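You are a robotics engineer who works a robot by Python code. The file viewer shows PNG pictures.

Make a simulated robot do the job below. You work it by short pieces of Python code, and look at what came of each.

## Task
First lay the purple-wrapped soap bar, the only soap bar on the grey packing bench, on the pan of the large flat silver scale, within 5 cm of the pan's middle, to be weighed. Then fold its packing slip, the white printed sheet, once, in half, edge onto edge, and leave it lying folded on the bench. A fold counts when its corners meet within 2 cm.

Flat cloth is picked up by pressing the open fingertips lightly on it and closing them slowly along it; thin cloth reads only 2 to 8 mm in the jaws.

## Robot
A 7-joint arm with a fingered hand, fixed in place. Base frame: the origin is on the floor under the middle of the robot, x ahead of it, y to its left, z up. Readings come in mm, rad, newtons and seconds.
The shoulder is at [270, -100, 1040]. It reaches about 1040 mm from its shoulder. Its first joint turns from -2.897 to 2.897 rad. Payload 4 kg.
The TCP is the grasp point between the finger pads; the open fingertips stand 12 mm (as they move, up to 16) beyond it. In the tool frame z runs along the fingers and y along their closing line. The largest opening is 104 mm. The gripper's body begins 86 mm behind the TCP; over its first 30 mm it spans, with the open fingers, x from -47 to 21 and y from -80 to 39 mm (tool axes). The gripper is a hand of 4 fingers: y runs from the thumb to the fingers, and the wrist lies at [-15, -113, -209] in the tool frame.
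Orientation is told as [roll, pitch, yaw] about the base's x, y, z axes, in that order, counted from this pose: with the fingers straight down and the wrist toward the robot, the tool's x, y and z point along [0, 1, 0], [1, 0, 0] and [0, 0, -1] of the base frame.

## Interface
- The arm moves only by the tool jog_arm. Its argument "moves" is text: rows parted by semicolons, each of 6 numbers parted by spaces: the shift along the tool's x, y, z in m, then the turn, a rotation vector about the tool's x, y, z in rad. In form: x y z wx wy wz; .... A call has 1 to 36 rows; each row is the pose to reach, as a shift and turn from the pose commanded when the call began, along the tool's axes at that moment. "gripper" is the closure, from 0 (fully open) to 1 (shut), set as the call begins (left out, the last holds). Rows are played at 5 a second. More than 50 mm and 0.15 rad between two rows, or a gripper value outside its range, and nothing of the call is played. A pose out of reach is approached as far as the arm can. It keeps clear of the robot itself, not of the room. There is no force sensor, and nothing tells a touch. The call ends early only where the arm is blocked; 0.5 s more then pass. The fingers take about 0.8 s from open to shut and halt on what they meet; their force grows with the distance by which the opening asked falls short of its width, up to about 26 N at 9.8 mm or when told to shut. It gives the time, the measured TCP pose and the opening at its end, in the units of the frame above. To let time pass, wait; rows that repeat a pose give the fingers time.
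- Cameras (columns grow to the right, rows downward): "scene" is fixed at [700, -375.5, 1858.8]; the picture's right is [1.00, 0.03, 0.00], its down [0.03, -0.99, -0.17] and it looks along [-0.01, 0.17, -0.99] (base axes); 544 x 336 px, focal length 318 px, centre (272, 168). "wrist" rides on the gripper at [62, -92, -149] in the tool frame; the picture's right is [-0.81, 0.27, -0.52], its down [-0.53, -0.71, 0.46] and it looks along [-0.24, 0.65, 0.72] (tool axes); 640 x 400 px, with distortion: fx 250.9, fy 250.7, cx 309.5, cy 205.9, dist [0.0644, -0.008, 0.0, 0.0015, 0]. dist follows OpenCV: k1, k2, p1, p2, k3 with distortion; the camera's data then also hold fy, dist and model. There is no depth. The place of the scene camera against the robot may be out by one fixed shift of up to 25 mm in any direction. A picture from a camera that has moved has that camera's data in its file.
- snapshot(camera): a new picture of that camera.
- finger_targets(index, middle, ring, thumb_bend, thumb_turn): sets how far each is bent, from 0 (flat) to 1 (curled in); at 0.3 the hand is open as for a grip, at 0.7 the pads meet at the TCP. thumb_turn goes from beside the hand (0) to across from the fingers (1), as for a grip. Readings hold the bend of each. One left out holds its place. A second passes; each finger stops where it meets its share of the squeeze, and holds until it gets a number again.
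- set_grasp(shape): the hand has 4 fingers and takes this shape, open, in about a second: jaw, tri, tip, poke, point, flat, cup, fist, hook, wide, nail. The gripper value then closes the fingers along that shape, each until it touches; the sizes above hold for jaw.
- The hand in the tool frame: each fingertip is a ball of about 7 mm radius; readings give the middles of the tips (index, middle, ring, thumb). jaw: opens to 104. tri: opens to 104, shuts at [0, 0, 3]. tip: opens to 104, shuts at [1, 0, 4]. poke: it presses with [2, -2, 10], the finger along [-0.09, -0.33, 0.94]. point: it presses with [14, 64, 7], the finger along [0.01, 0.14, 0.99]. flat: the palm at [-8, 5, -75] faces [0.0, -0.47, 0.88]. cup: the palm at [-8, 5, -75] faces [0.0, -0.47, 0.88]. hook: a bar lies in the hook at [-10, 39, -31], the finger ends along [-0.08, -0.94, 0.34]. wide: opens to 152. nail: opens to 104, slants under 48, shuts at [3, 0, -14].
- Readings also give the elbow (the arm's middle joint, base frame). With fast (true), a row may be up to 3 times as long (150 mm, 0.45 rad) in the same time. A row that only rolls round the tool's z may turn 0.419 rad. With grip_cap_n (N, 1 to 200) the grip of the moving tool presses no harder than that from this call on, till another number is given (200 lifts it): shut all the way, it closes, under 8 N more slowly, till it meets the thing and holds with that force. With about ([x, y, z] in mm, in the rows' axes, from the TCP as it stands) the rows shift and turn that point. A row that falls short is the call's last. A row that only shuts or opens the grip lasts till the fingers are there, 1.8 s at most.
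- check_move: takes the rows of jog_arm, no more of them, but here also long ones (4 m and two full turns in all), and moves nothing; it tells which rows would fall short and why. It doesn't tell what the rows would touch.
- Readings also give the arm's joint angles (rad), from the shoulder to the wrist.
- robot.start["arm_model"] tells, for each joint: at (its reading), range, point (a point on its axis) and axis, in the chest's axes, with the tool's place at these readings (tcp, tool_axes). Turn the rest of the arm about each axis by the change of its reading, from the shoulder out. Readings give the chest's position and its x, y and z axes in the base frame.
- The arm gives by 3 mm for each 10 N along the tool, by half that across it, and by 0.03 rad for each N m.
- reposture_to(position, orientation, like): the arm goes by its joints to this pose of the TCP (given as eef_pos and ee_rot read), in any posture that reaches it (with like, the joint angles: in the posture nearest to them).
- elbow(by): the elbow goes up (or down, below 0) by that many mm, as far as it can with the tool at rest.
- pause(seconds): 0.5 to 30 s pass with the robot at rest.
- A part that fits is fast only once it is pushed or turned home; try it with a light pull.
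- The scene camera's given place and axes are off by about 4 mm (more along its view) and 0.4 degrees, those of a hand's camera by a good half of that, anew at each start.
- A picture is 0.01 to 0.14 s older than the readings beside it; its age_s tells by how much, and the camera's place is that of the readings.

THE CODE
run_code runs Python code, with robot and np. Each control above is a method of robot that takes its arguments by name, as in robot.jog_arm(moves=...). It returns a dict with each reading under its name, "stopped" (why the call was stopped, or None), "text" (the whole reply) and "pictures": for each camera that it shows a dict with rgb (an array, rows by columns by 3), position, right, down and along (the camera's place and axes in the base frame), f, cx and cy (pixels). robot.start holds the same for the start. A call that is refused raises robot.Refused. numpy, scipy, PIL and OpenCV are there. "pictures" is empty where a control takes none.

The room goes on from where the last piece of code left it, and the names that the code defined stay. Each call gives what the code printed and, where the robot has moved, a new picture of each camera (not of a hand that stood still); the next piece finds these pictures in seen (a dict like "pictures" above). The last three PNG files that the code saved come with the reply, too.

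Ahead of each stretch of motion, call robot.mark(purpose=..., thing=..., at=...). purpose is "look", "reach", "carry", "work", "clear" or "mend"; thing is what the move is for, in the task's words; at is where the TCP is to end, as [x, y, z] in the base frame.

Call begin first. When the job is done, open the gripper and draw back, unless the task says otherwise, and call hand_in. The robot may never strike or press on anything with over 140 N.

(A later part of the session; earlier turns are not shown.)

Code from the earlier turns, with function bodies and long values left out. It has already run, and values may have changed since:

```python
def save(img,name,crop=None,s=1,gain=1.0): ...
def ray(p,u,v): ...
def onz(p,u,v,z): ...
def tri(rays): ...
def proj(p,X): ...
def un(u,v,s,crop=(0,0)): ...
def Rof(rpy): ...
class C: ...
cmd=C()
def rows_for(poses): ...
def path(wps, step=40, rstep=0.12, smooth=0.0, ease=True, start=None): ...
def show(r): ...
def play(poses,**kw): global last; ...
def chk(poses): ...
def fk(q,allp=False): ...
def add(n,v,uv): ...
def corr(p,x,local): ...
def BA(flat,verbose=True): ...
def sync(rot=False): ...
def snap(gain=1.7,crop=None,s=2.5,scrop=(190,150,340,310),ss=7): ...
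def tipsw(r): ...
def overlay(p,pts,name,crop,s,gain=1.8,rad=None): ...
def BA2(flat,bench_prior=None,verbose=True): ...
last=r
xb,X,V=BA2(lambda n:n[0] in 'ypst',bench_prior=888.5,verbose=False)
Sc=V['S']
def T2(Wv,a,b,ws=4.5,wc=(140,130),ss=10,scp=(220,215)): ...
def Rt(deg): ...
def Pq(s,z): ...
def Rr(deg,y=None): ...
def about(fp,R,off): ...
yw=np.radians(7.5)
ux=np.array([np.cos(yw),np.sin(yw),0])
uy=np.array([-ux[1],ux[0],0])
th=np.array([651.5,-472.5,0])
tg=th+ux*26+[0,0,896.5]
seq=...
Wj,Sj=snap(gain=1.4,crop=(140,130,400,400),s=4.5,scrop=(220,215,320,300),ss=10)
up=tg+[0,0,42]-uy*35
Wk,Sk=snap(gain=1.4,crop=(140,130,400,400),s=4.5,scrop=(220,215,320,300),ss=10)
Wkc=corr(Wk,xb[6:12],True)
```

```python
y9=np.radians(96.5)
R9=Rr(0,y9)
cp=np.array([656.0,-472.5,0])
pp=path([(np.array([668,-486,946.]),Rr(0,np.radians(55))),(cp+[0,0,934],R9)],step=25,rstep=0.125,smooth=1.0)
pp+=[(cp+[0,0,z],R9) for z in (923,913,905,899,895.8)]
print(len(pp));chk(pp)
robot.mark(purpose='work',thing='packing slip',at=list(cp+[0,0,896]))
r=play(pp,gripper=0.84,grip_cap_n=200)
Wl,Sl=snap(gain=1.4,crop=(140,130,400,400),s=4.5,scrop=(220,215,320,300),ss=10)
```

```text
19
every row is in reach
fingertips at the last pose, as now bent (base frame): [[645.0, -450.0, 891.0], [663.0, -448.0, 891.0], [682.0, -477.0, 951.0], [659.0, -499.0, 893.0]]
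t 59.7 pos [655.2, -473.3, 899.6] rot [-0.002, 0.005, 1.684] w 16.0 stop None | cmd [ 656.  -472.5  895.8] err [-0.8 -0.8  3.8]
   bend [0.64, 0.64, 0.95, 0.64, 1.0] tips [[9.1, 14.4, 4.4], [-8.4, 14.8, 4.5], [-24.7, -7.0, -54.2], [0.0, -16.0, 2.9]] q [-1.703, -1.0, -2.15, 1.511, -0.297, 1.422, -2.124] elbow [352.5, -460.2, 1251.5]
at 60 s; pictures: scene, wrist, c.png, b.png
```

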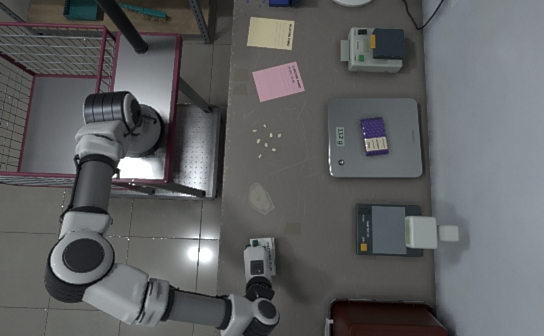

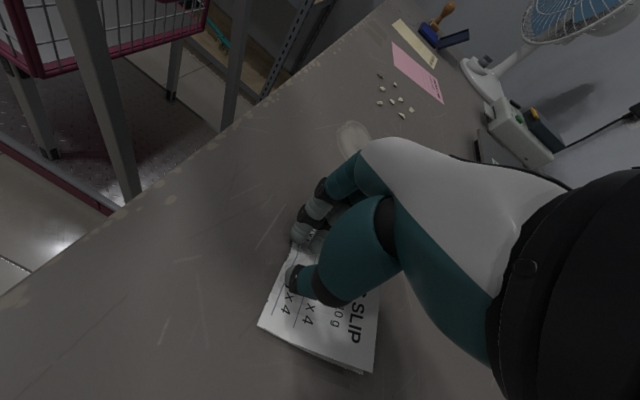

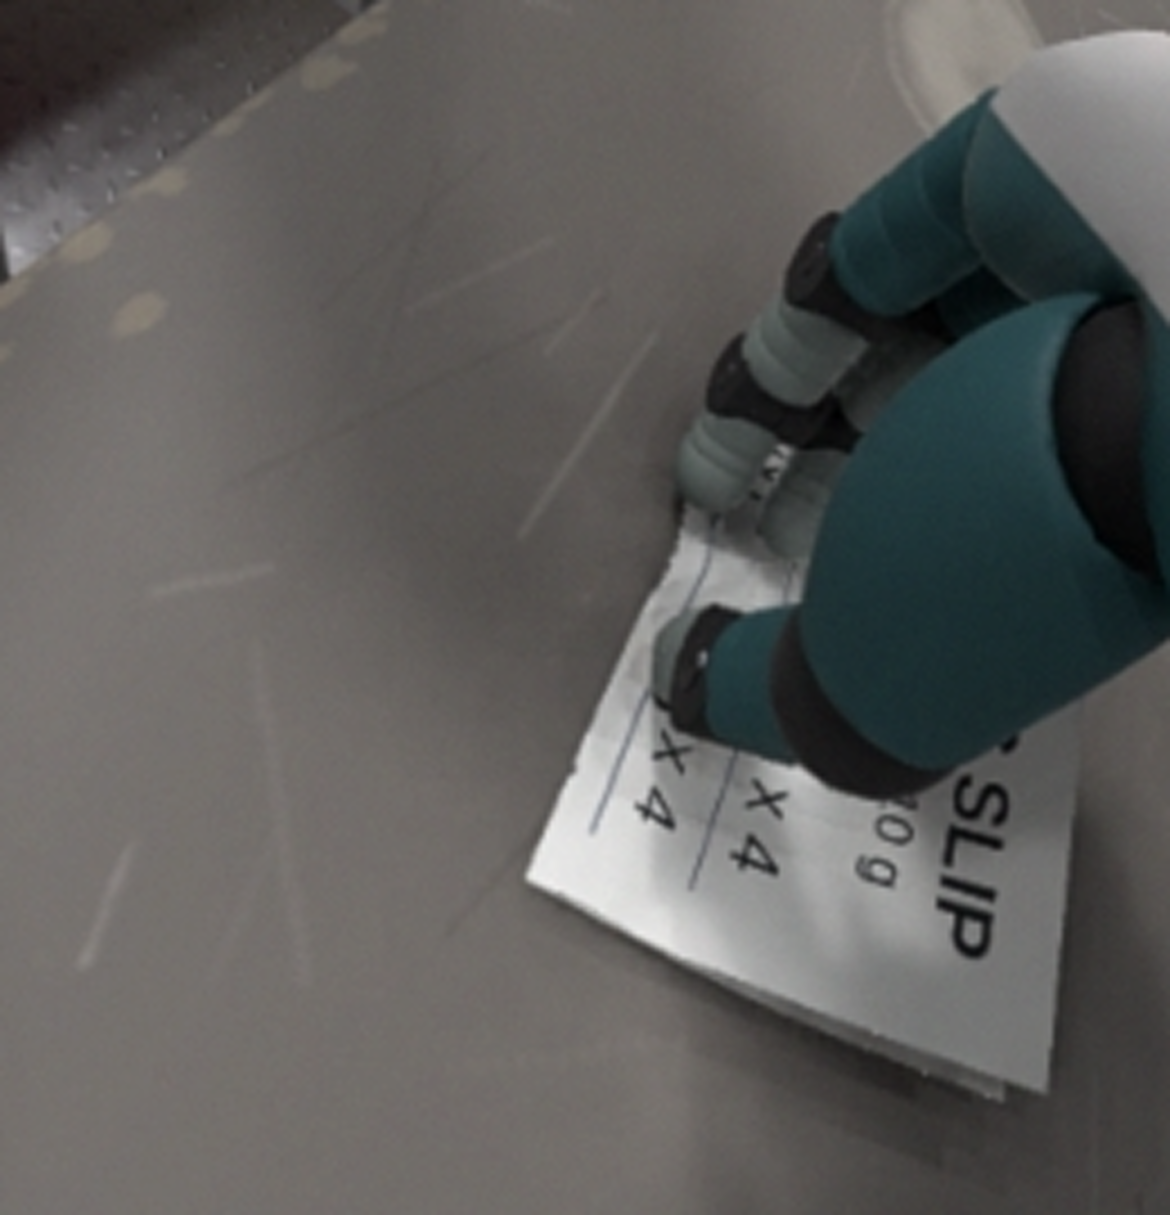

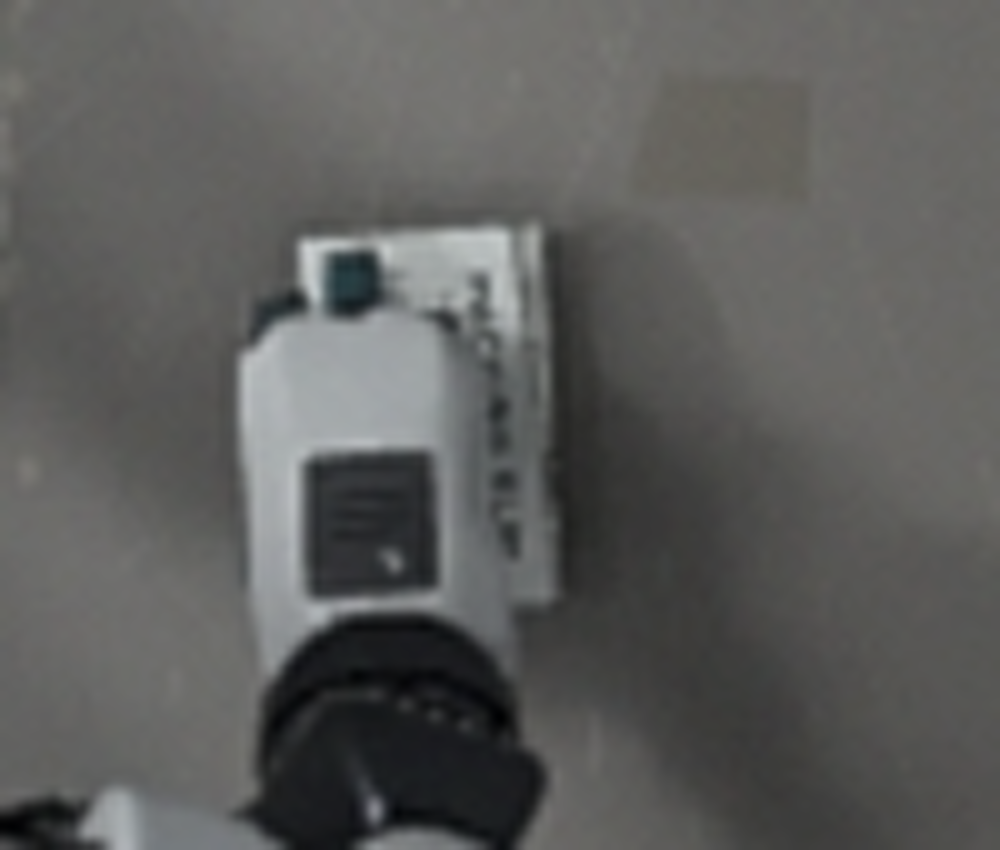

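```python
for n,a,b in [('C',(1049,1093),(555,602))]: print(n,T2(Wl,a,b))
Wlc=corr(Wl,xb[6:12],True);print('D',[onz(Wlc,*un(1004,1101,4.5,(140,130)),z) for z in (890,895,900,905)])
pz=cp+[0,0,896.5]
r=play([(pz,R9),(pz,R9)],gripper=0.55)
print(tipsw(last))
Wm,Sm=snap(gain=1.4,crop=(140,130,400,400),s=4.5,scrop=(220,215,320,300),ss=10)
```

```text
C (array([ 719.3, -520.6,  916. ]), np.float64(0.5), array([-58.3, -54.3, -16. ]))
D [array([ 733.7, -516.1,  890. ]), array([ 729.8, -517.8,  895. ]), array([ 725.8, -519.5,  900. ]), array([ 721.8, -521.2,  905. ])]
t 61.1 pos [656.8, -473.4, 898.0] rot [0.0, -0.001, 1.683] w 33.3 stop None | cmd [ 656.  -472.5  896.5] err [ 0.8 -0.9  1.5]
   bend [0.64, 0.62, 0.98, 0.88, 1.0] tips [[7.7, 16.8, 0.4], [-8.8, 21.6, -0.2], [-25.8, -6.6, -59.0], [3.3, 0.2, -5.7]] q [-1.703, -1.005, -2.15, 1.511, -0.297, 1.421, -2.124] elbow [351.5, -462.4, 1248.5]
[[ 647.3 -457.6  897.6]
 [ 663.1 -451.   898.2]
 [ 683.2 -477.1  957. ]
 [ 653.5 -473.6  903.7]]
at 61 s; pictures: scene, wrist, c.png, b.png
```

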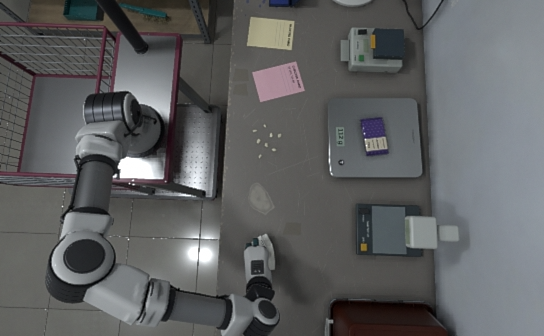

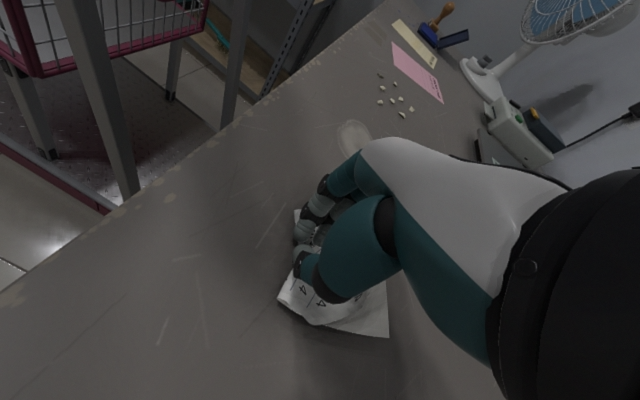

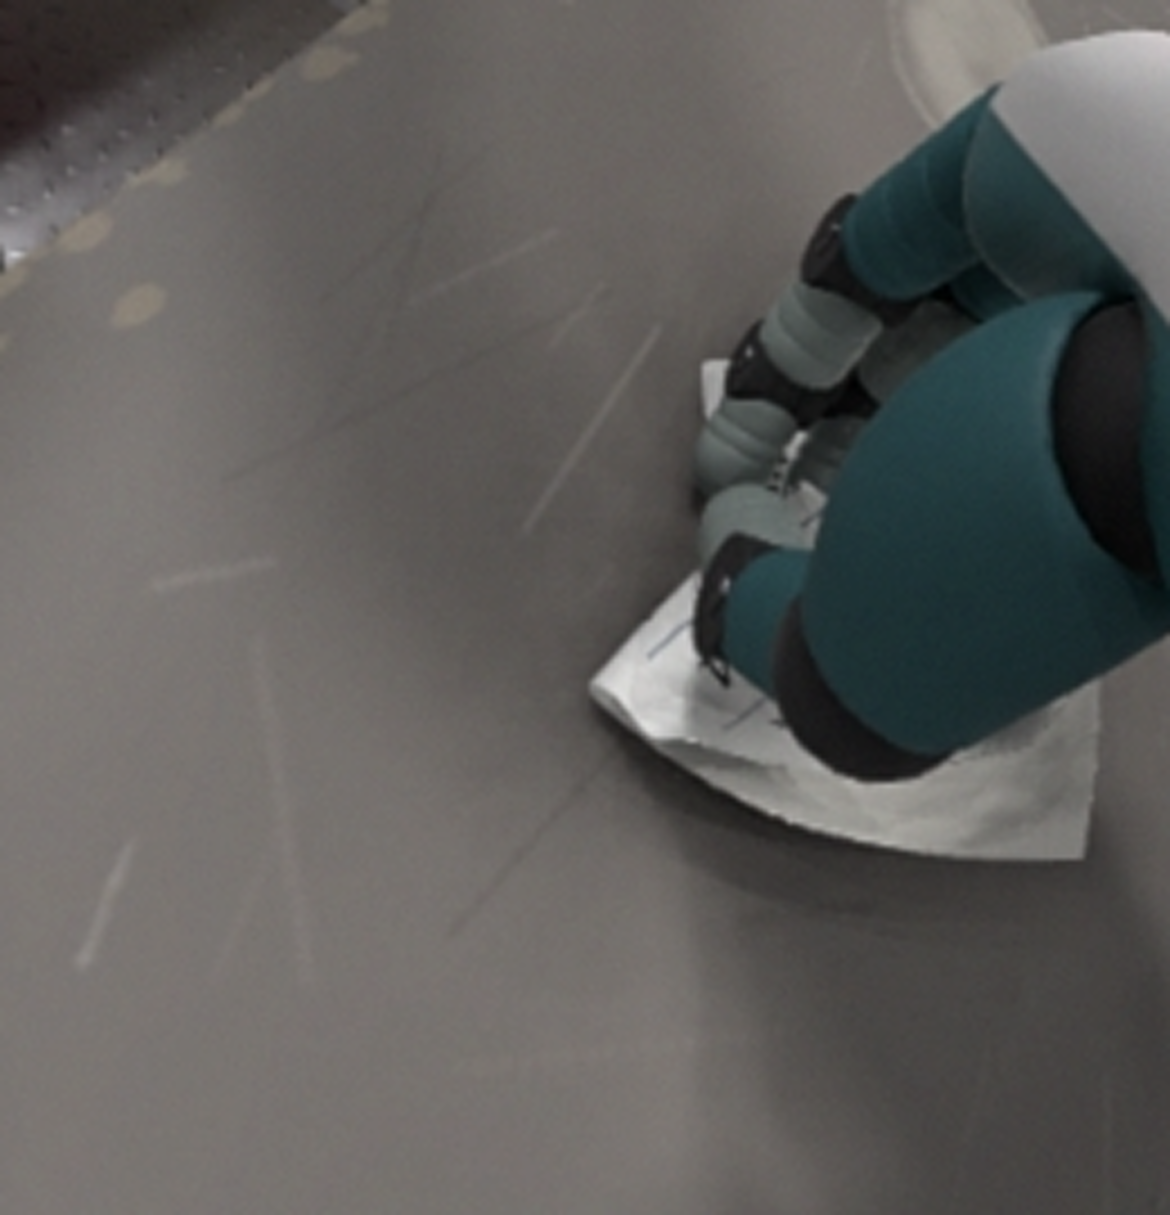

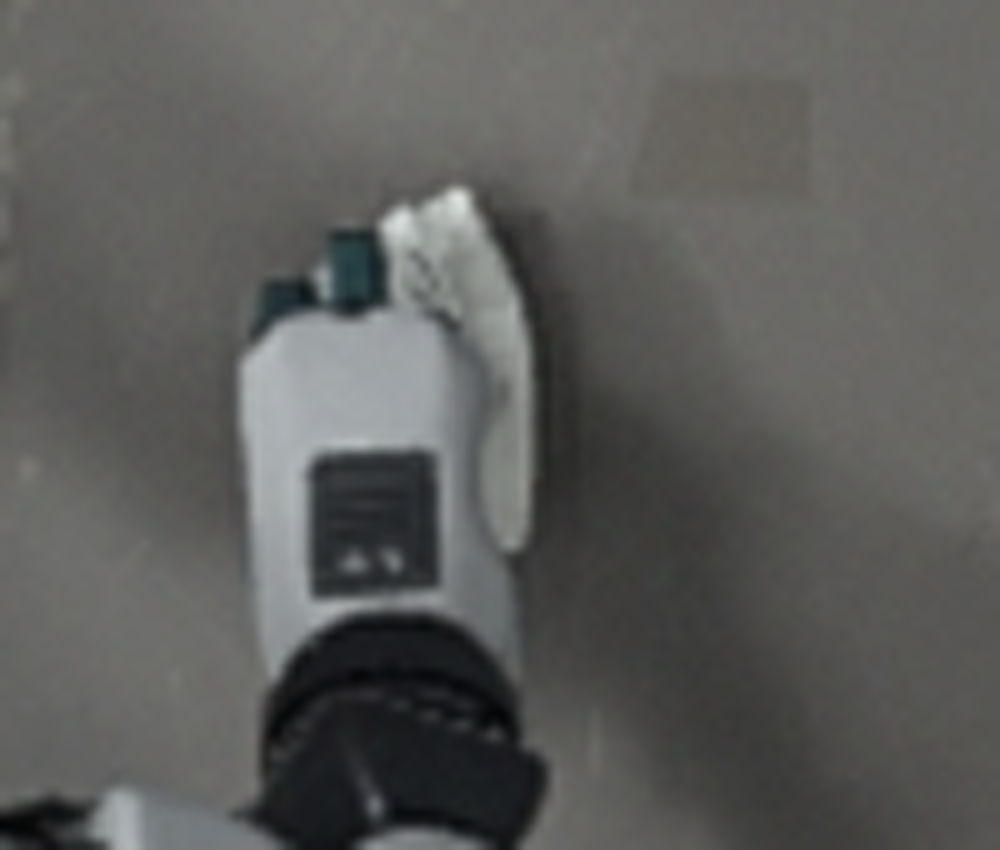

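```python
robot.mark(purpose='mend',thing='packing slip',at=list(cp+[0,0,903]))
r=play([(cp+[0,0,z],R9) for z in (898,899.5,901,902)])
print(tipsw(last))
Wn,Sn=snap(gain=1.4,crop=(140,130,420,400),s=4.5,scrop=(220,215,320,300),ss=10)
```

```text
t 62.7 pos [656.9, -472.4, 901.3] rot [0.001, 0.002, 1.682] w 21.5 stop None | cmd [ 656.  -472.5  902. ] err [ 0.9  0.1 -0.7]
   bend [0.61, 0.6, 0.96, 0.63, 1.0] tips [[8.5, 19.0, 4.1], [-9.4, 19.7, 4.0], [-25.0, -7.7, -57.1], [0.1, -14.9, 2.9]] q [-1.7, -0.998, -2.145, 1.513, -0.297, 1.424, -2.121] elbow [350.6, -461.0, 1251.7]
[[ 646.3 -454.5  897.2]
 [ 664.1 -451.8  897.3]
 [ 682.6 -477.2  958.4]
 [ 658.5 -487.2  898.4]]
at 63 s; pictures: scene, wrist, c.png, b.png
```

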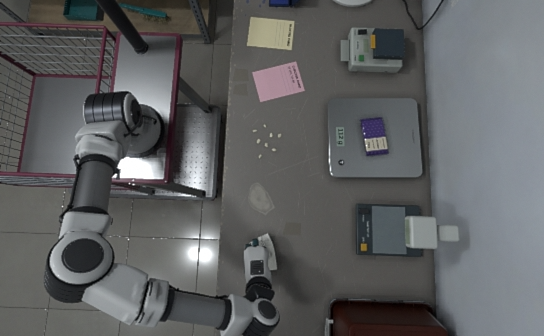

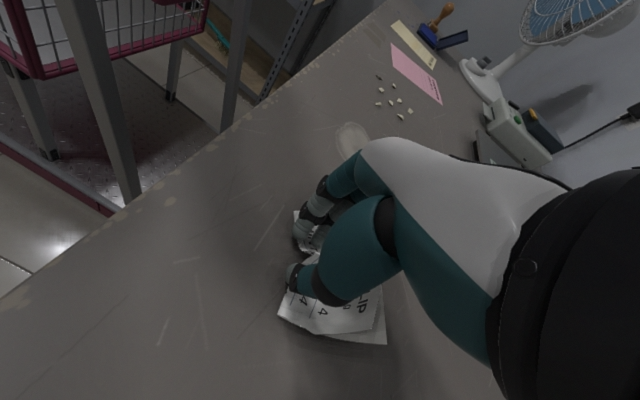

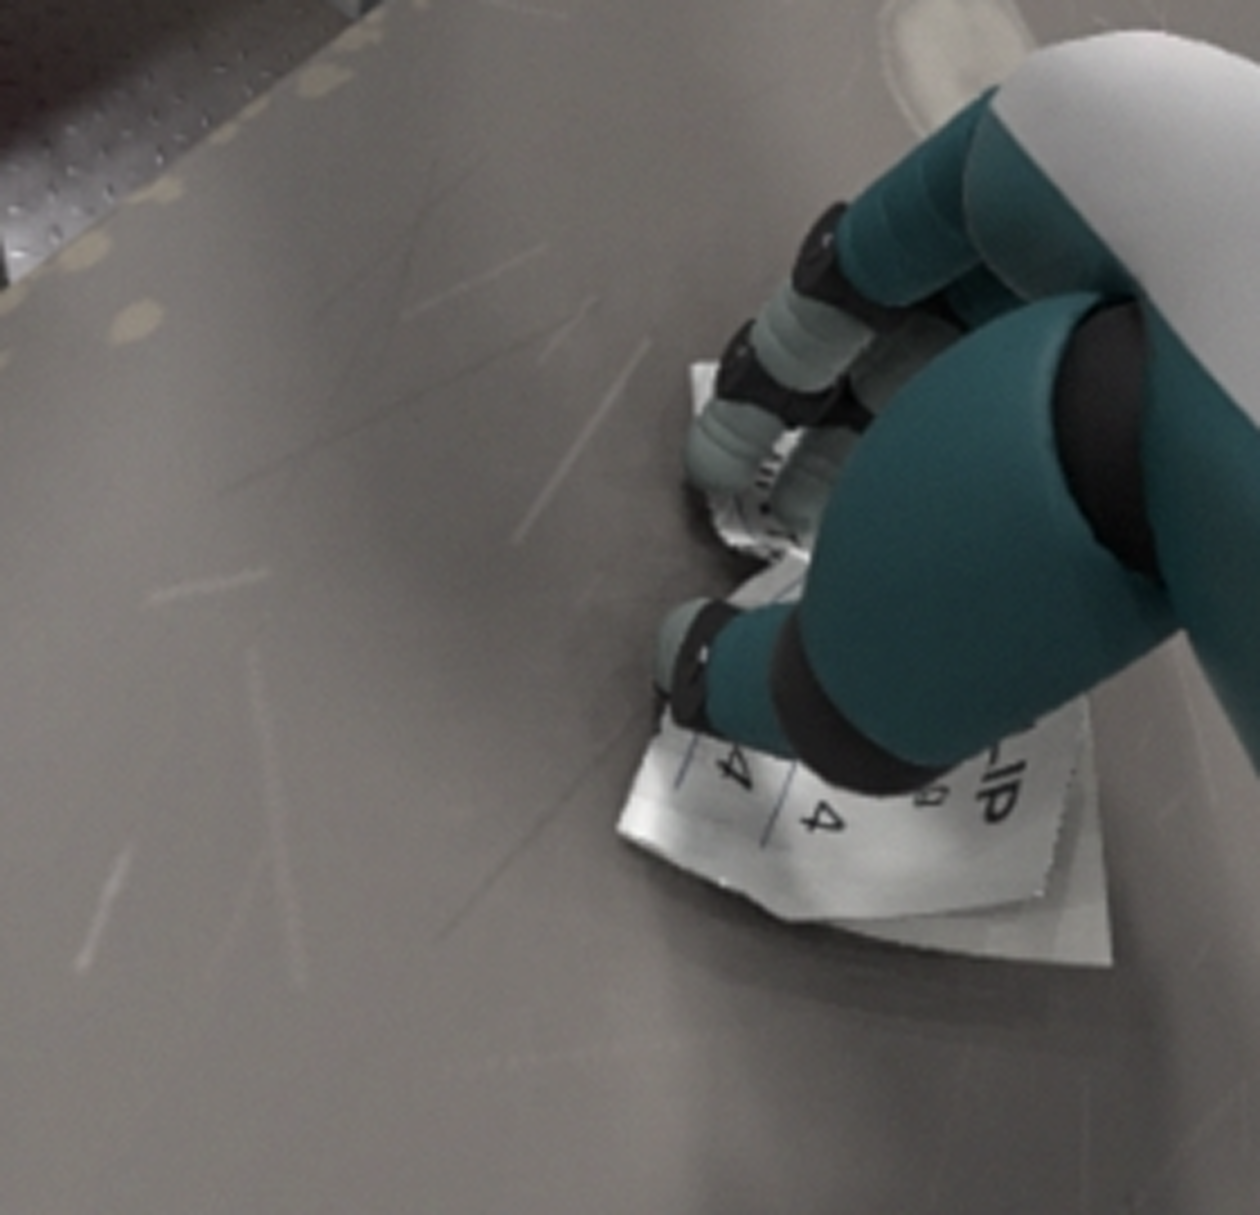

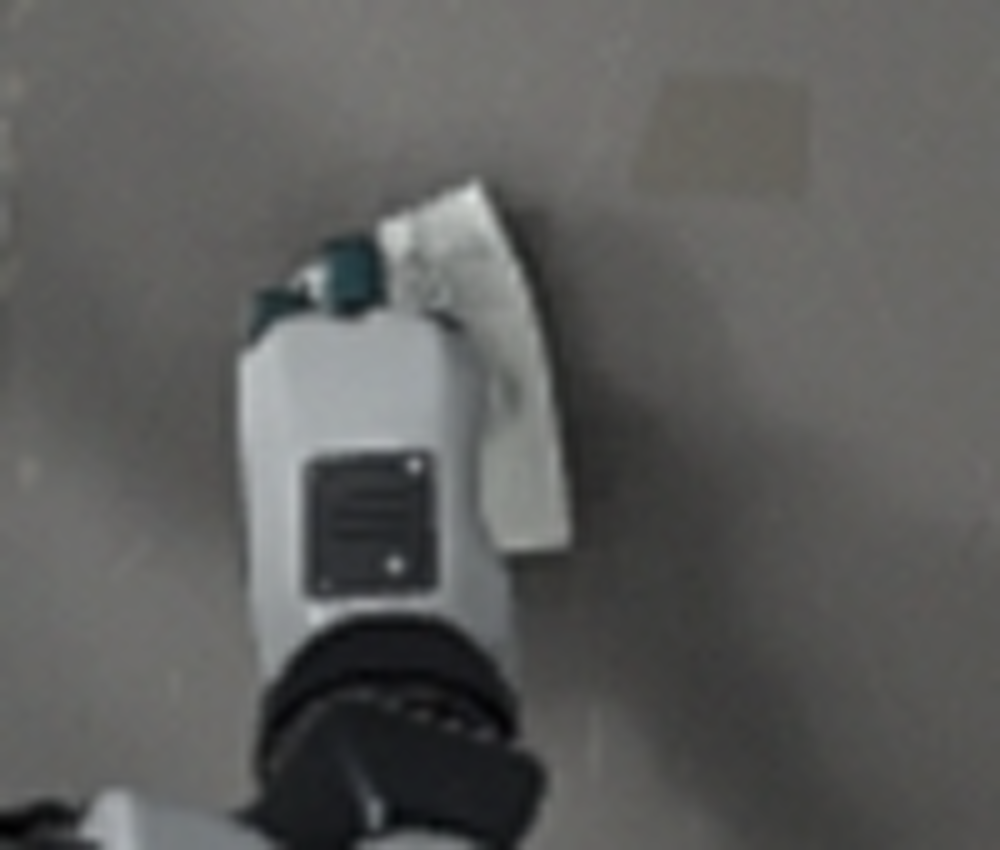

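```python
print(last['text'])
save(Wn['rgb'],'c.png',crop=(265,195,400,355),s=9,gain=1.7)
save(Sn['rgb'],'b.png',crop=(235,222,290,285),s=18,gain=1.2)
print('D',T2(Wn,(1113,966),(570,548)))
Wnc=corr(Wn,xb[6:12],True)
for n,a in [('apexR',(616,829)),('apexL',(691,364)),('C',(1043,893)),('pleat',(790,558)),('k',(790,920))]: print(n,[onz(Wnc,*un(*a,4.5,(140,130)),z) for z in (890,900,910,920,930,940)])
```

```text
t: 62.7
eef_pos: [656.9, -472.4, 901.3]
ee_rot: [0.001, 0.002, 1.682]
width: 21.5
shape: tri
bend: [0.61, 0.6, 0.96, 0.63, 1.0]
fingertips: [[8.5, 19.0, 4.1], [-9.4, 19.7, 4.0], [-25.0, -7.7, -57.1], [0.1, -14.9, 2.9]]
joint angles: [-1.7, -0.998, -2.145, 1.513, -0.297, 1.424, -2.121]
elbow: [350.6, -461.0, 1251.7]
joints allow a turn about the tool's z of: [6.283, -1.396]
chest position: [271.9, -2.5, 1039.2]
chest axes: [[1.0, 0.0, -0.0016], [0.0, 1.0, 0.0023], [0.0016, -0.0023, 1.0]]
D (array([ 722.2, -503.6,  923.5]), np.float64(0.7), array([-61.4, -38.3, -22.2]))
apexR [array([ 661.6, -513.6,  890. ]), array([ 658.2, -517. ,  900. ]), array([ 654.9, -520.4,  910. ]), array([ 651.5, -523.8,  920. ]), array([ 648.2, -527.2,  930. ]), array([ 644.9, -530.6,  940. ])]
apexL [array([ 635.7, -438. ,  890. ]), array([ 634. , -446.1,  900. ]), array([ 632.3, -454.2,  910. ]), array([ 630.6, -462.3,  920. ]), array([ 628.8, -470.4,  930. ]), array([ 627.1, -478.5,  940. ])]
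C [array([ 735.1, -482.7,  890. ]), array([ 727.2, -488. ,  900. ]), array([ 719.3, -493.3,  910. ]), array([ 711.4, -498.7,  920. ]), array([ 703.4, -504. ,  930. ]), array([ 695.5, -509.3,  940. ])]
pleat [array([ 669. , -459.2,  890. ]), array([ 665.2, -466. ,  900. ]), array([ 661.4, -472.8,  910. ]), array([ 657.6, -479.6,  920. ]), array([ 653.8, -486.3,  930. ]), array([ 650. , -493.1,  940. ])]
k [array([ 692. , -510.3,  890. ]), array([ 686.8, -513.9,  900. ]), array([ 681.6, -517.5,  910. ]), array([ 676.3, -521.1,  920. ]), array([ 671.1, -524.7,  930. ]), array([ 665.8, -528.3,  940. ])]
at 63 s; pictures: c.png, b.png
```

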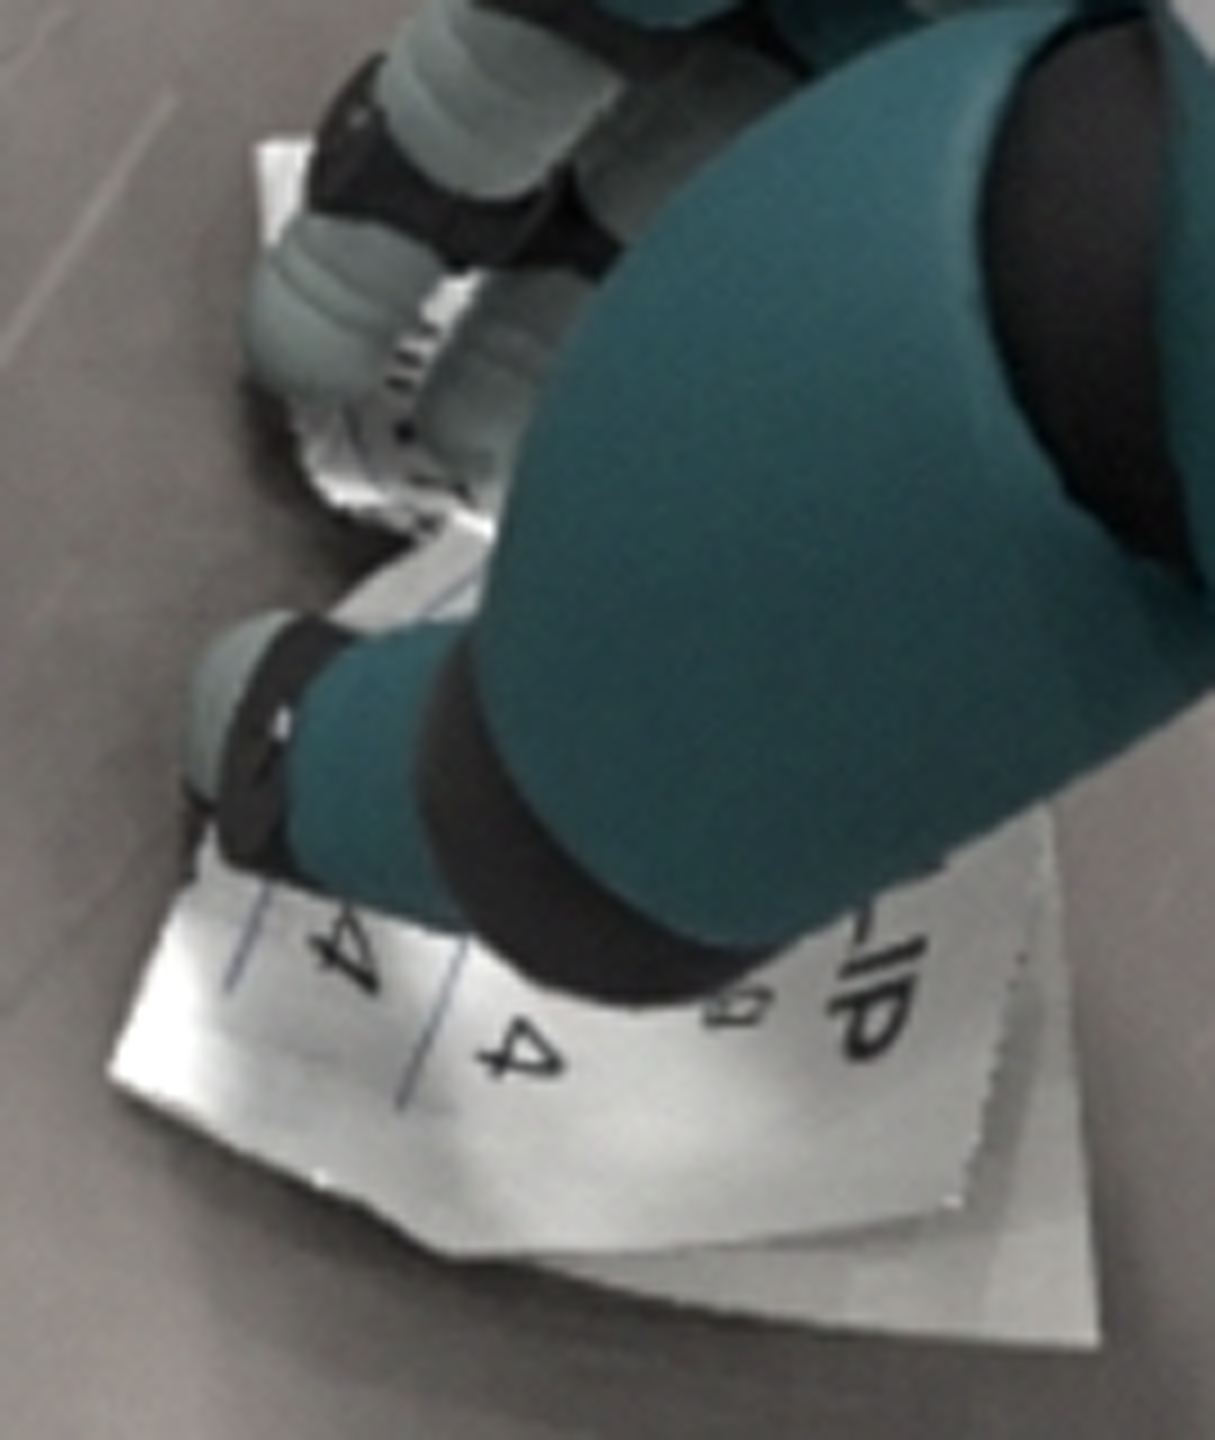

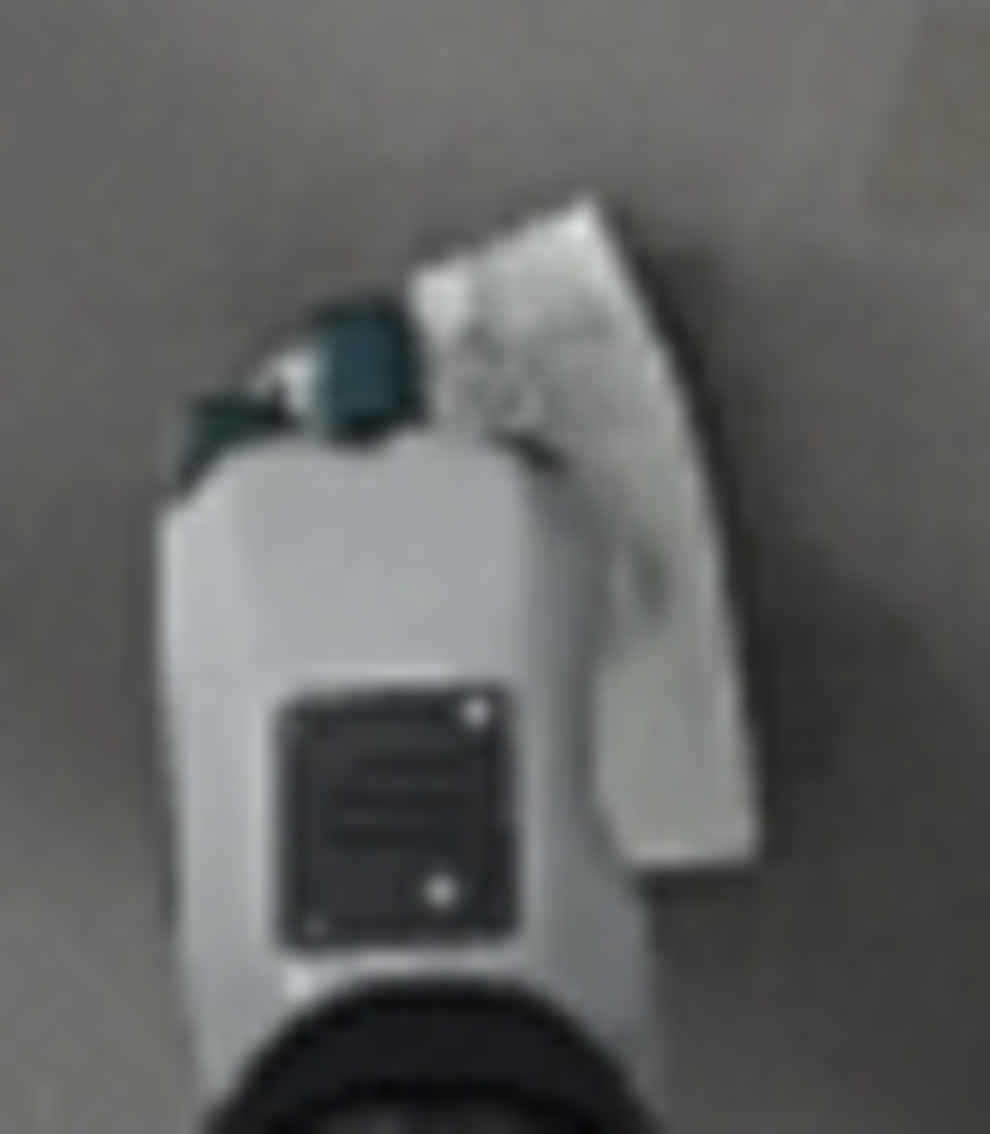

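```python
robot.mark(purpose='mend',thing='packing slip',at=list(cp+[0,0,945]))
r=play([(cp+[0,0,z],R9) for z in (906,914,925,937,945)],gripper=0.7)
Wo,So=snap(gain=1.5,crop=(200,170,420,400),s=5.5,scrop=(220,215,320,300),ss=10)
```

```text
t 64.2 pos [657.1, -472.9, 945.6] rot [0.001, 0.002, 1.684] w 30.8 stop None | cmd [ 656.  -472.5  945. ] err [ 1.1 -0.4  0.6]
   bend [0.58, 0.58, 0.95, 0.58, 1.0] tips [[8.3, 23.5, 3.8], [-8.6, 22.2, 3.9], [-25.2, -6.8, -55.9], [0.4, -23.5, 2.3]] q [-1.689, -0.944, -2.114, 1.487, -0.258, 1.491, -2.112] elbow [346.1, -449.3, 1270.1]
at 64 s; pictures: scene, wrist, c.png, b.png
```

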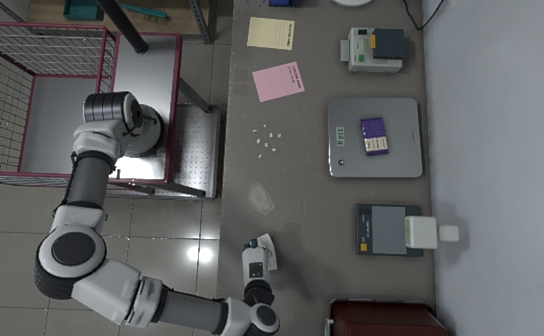

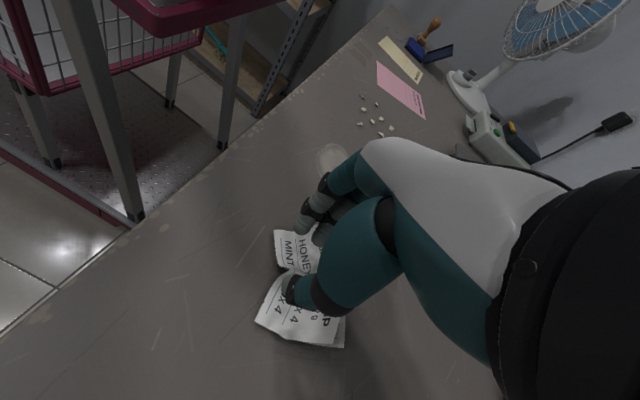

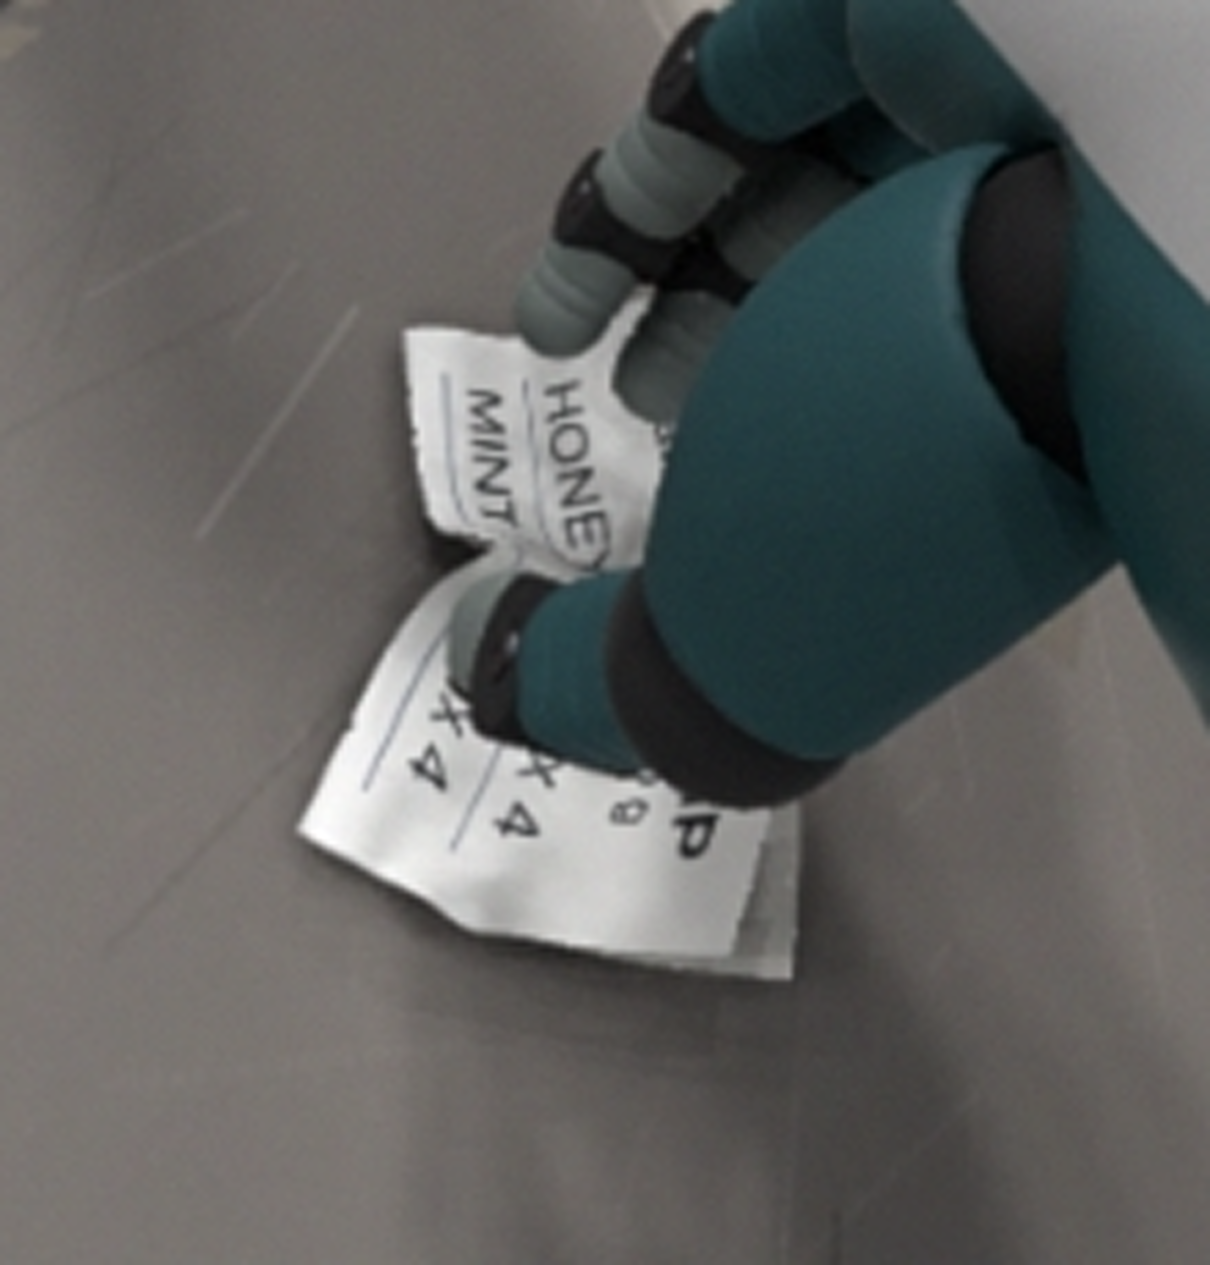

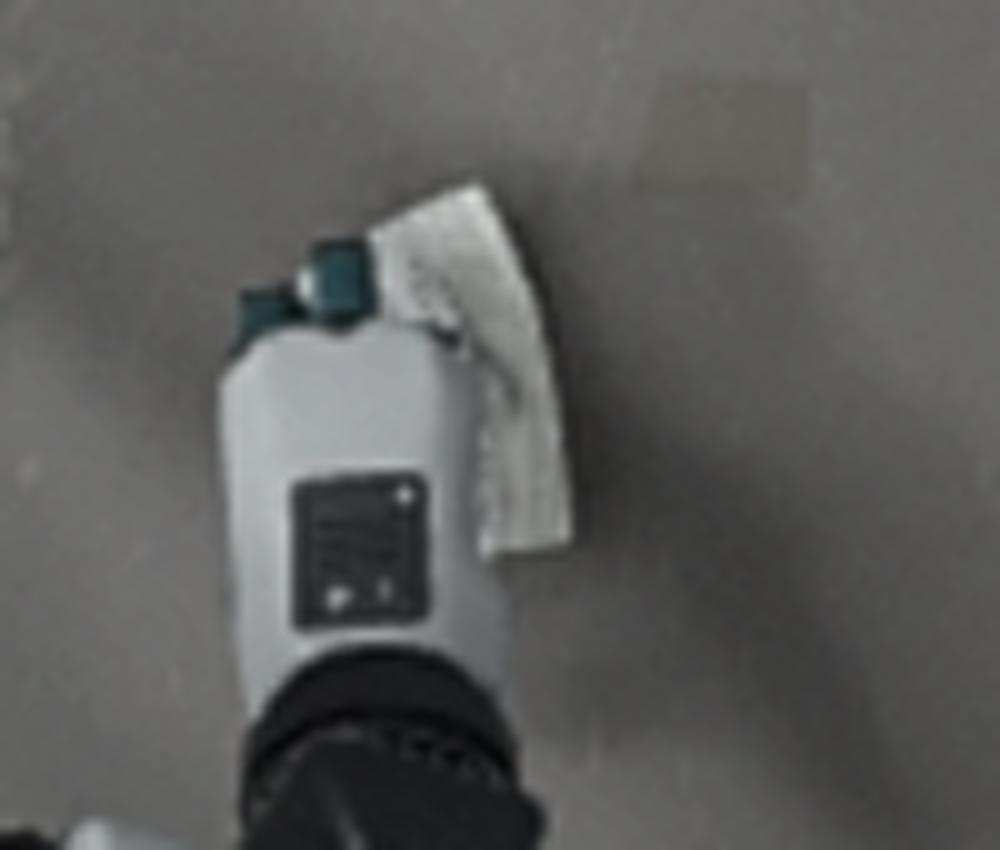

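```python
cr2=(200,170)
print('D',T2(Wo,(794,979),(572,546),5.5,cr2));print('C',T2(Wo,(731,956),(490,560),5.5,cr2))
Woc=corr(Wo,xb[6:12],True)
for n,a in [('apexR',(298,829)),('apexL',(405,329)),('pl_L',(430,522)),('crest',(492,547)),('pl_R',(400,628)),('k',(470,930)),('M',(482,400)),('T',(497,510)),('x4',(428,770))]: print(n,[onz(Woc,*un(*a,5.5,cr2),z) for z in (890,895,900,910,920)])
print('A',[onz(Sc,*un(478,182,10,(220,215)),z) for z in(890,910,930)])
```

```text
D (array([ 722.9, -503.5,  921.8]), np.float64(0.5), array([-62. , -37.8,  23.8]))
C (array([ 701.9, -508.6,  935.8]), np.float64(2.8), array([-40.5, -40.5,   9.8]))
apexR [array([ 660.6, -512.9,  890. ]), array([ 659.3, -514.2,  895. ]), array([ 658. , -515.6,  900. ]), array([ 655.4, -518.4,  910. ]), array([ 652.7, -521.1,  920. ])]
apexL [array([ 635.2, -437.1,  890. ]), array([ 634.5, -440.3,  895. ]), array([ 633.8, -443.5,  900. ]), array([ 632.4, -450. ,  910. ]), array([ 631. , -456.5,  920. ])]
pl_L [array([ 655.9, -464. ,  890. ]), array([ 654.7, -466.5,  895. ]), array([ 653.5, -469.1,  900. ]), array([ 651.1, -474.3,  910. ]), array([ 648.7, -479.4,  920. ])]
crest [array([ 667.2, -461.1,  890. ]), array([ 665.7, -463.8,  895. ]), array([ 664.2, -466.4,  900. ]), array([ 661.3, -471.7,  910. ]), array([ 658.3, -477. ,  920. ])]
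pl_R [array([ 659.9, -481.3,  890. ]), array([ 658.6, -483.5,  895. ]), array([ 657.3, -485.6,  900. ]), array([ 654.7, -489.9,  910. ]), array([ 652.1, -494.2,  920. ])]
k [array([ 690.1, -511.4,  890. ]), array([ 688. , -512.9,  895. ]), array([ 686. , -514.3,  900. ]), array([ 681.9, -517.1,  910. ]), array([ 677.8, -519.9,  920. ])]
M [array([ 653.4, -439.4,  890. ]), array([ 652.2, -442.6,  895. ]), array([ 651.1, -445.8,  900. ]), array([ 648.8, -452.1,  910. ]), array([ 646.6, -458.5,  920. ])]
T [array([ 665. , -455.1,  890. ]), array([ 663.6, -457.9,  895. ]), array([ 662.2, -460.7,  900. ]), array([ 659.3, -466.3,  910. ]), array([ 656.5, -471.9,  920. ])]
x4 [array([ 674. , -496.5,  890. ]), array([ 672.4, -498.3,  895. ]), array([ 670.7, -500.1,  900. ]), array([ 667.4, -503.7,  910. ]), array([ 664.1, -507.2,  920. ])]
A [array([ 692.4, -404.6,  890. ]), array([ 692.7, -403.9,  910. ]), array([ 692.9, -403.3,  930. ])]
at 64 s; pictures: none, as the robot has not moved
```

```python
R10=Rr(-0.5,np.radians(102.6))
c2=np.array([661.5,-471.8,0])
seq=[(cmd.p*0.5+0.5*(c2+[0,0,935]),Rr(0,np.radians(100))),(c2+[0,0,930],R10)]+[(c2+[0,0,z],R10) for z in (920,912,906,901.5,899.2)]
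robot.mark(purpose='mend',thing='packing slip',at=list(c2+[0,0,899]))
r=play(seq,gripper=0.556)
print(tipsw(last))
Wp,Sp=snap(gain=1.5,crop=(200,170,420,400),s=5.5,scrop=(220,215,320,300),ss=10)
```

```text
t 66.1 pos [661.3, -470.9, 900.8] rot [-0.001, -0.008, 1.788] w 45.4 stop None | cmd [ 661.5 -471.8  899.2] err [-0.2  0.9  1.6]
   bend [0.52, 0.53, 0.95, 0.52, 1.0] tips [[9.8, 30.2, 4.0], [-9.2, 30.2, 3.9], [-25.2, -6.8, -55.9], [-0.1, -30.9, 2.6]] q [-1.737, -1.021, -2.145, 1.471, -0.326, 1.492, -2.183] elbow [364.6, -460.4, 1242.0]
[[ 645.2 -443.5  897. ]
 [ 663.8 -439.4  897.2]
 [ 687.4 -472.6  956.7]
 [ 668.1 -501.   898. ]]
at 66 s; pictures: scene, wrist, c.png, b.png
```

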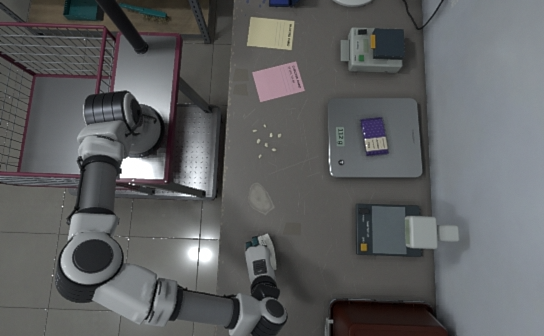

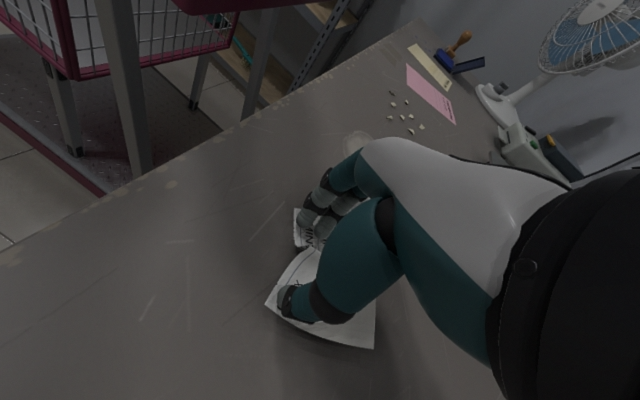

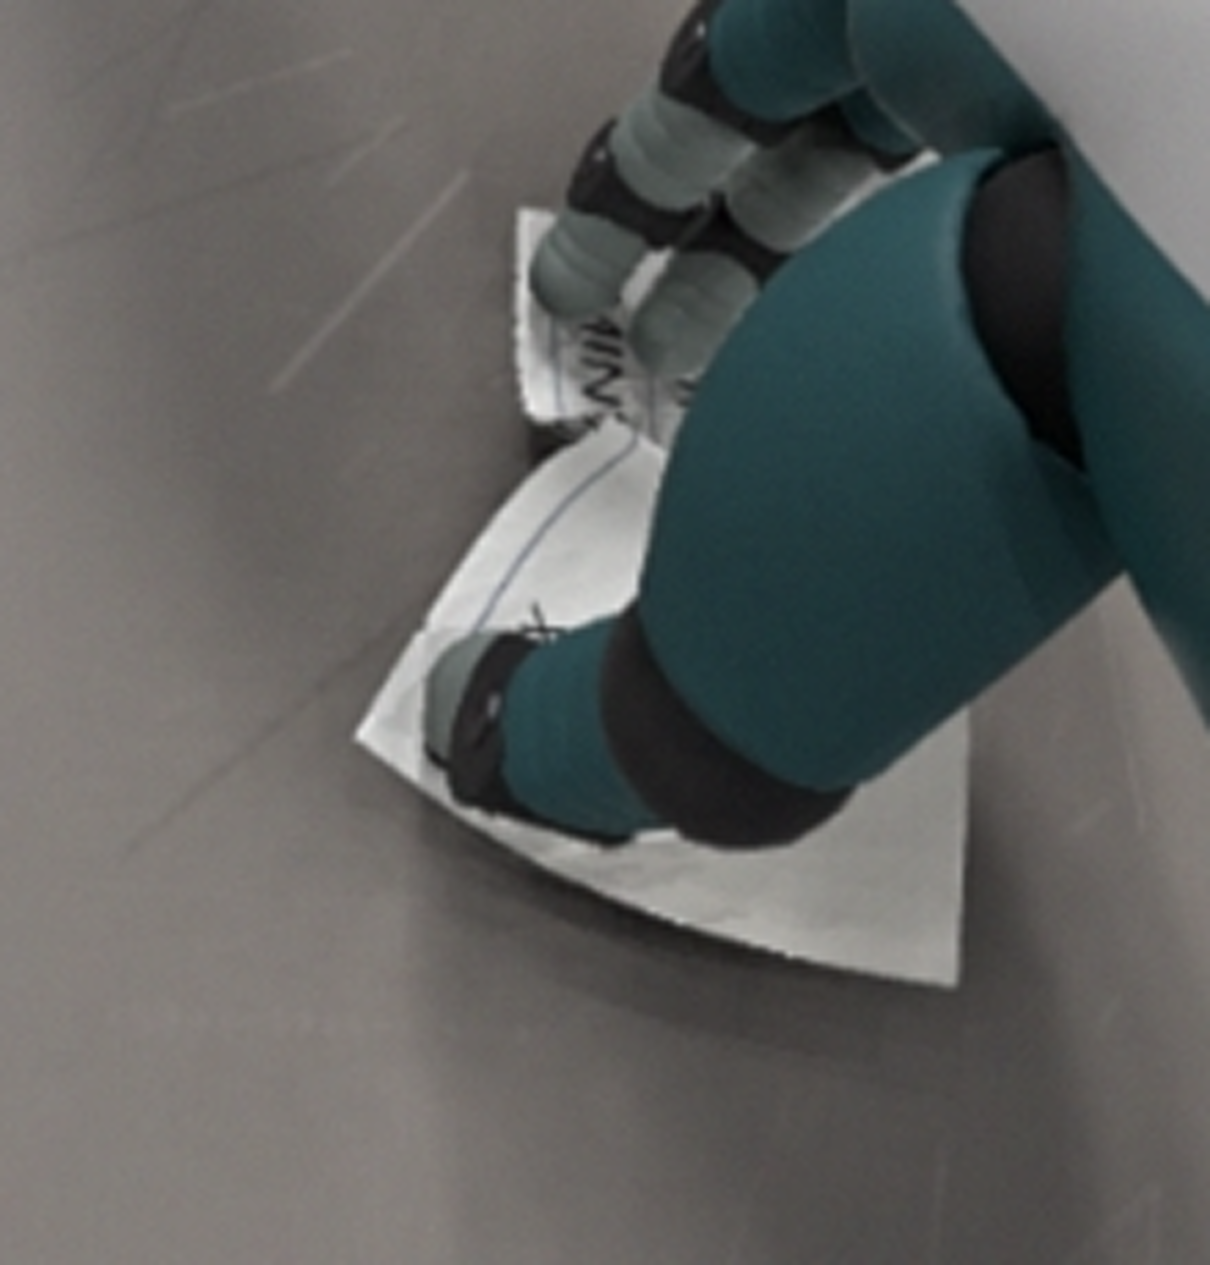

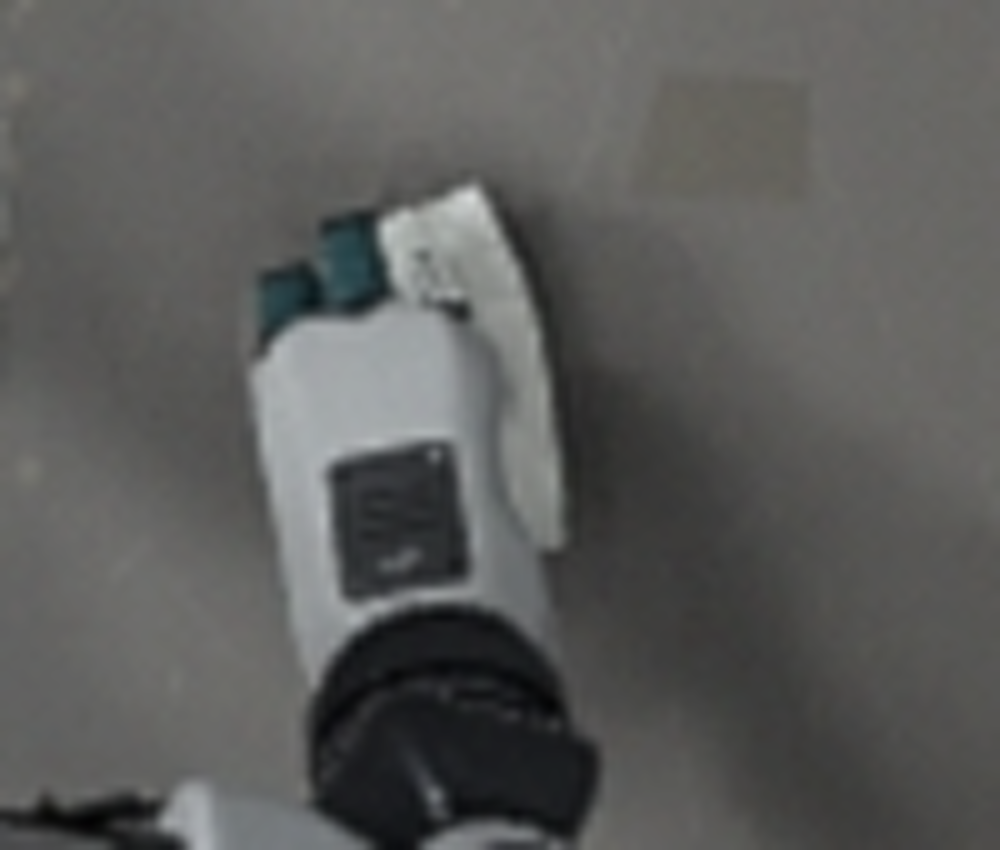

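```python
pz=c2+[0,0,899.8]
r=play([(pz,R10),(pz,R10)],gripper=0.46)
print(tipsw(last))
Wq,Sq=snap(gain=1.5,crop=(200,170,420,400),s=5.5,scrop=(220,215,320,300),ss=10)
```

```text
t 67.3 pos [661.4, -471.3, 901.1] rot [-0.001, -0.006, 1.787] w 50.9 stop None | cmd [ 661.5 -471.8  899.8] err [-0.1  0.5  1.3]
   bend [0.51, 0.49, 0.96, 0.5, 1.0] tips [[8.5, 32.2, 3.8], [-7.9, 34.3, 3.6], [-25.6, -7.2, -57.5], [-0.1, -30.9, 2.6]] q [-1.737, -1.021, -2.145, 1.473, -0.328, 1.491, -2.183] elbow [364.6, -460.4, 1242.0]
[[ 646.2 -441.7  897.5]
 [ 661.8 -436.1  897.7]
 [ 688.  -473.2  958.6]
 [ 668.1 -501.4  898.3]]
at 68 s; pictures: scene, wrist, c.png, b.png
```

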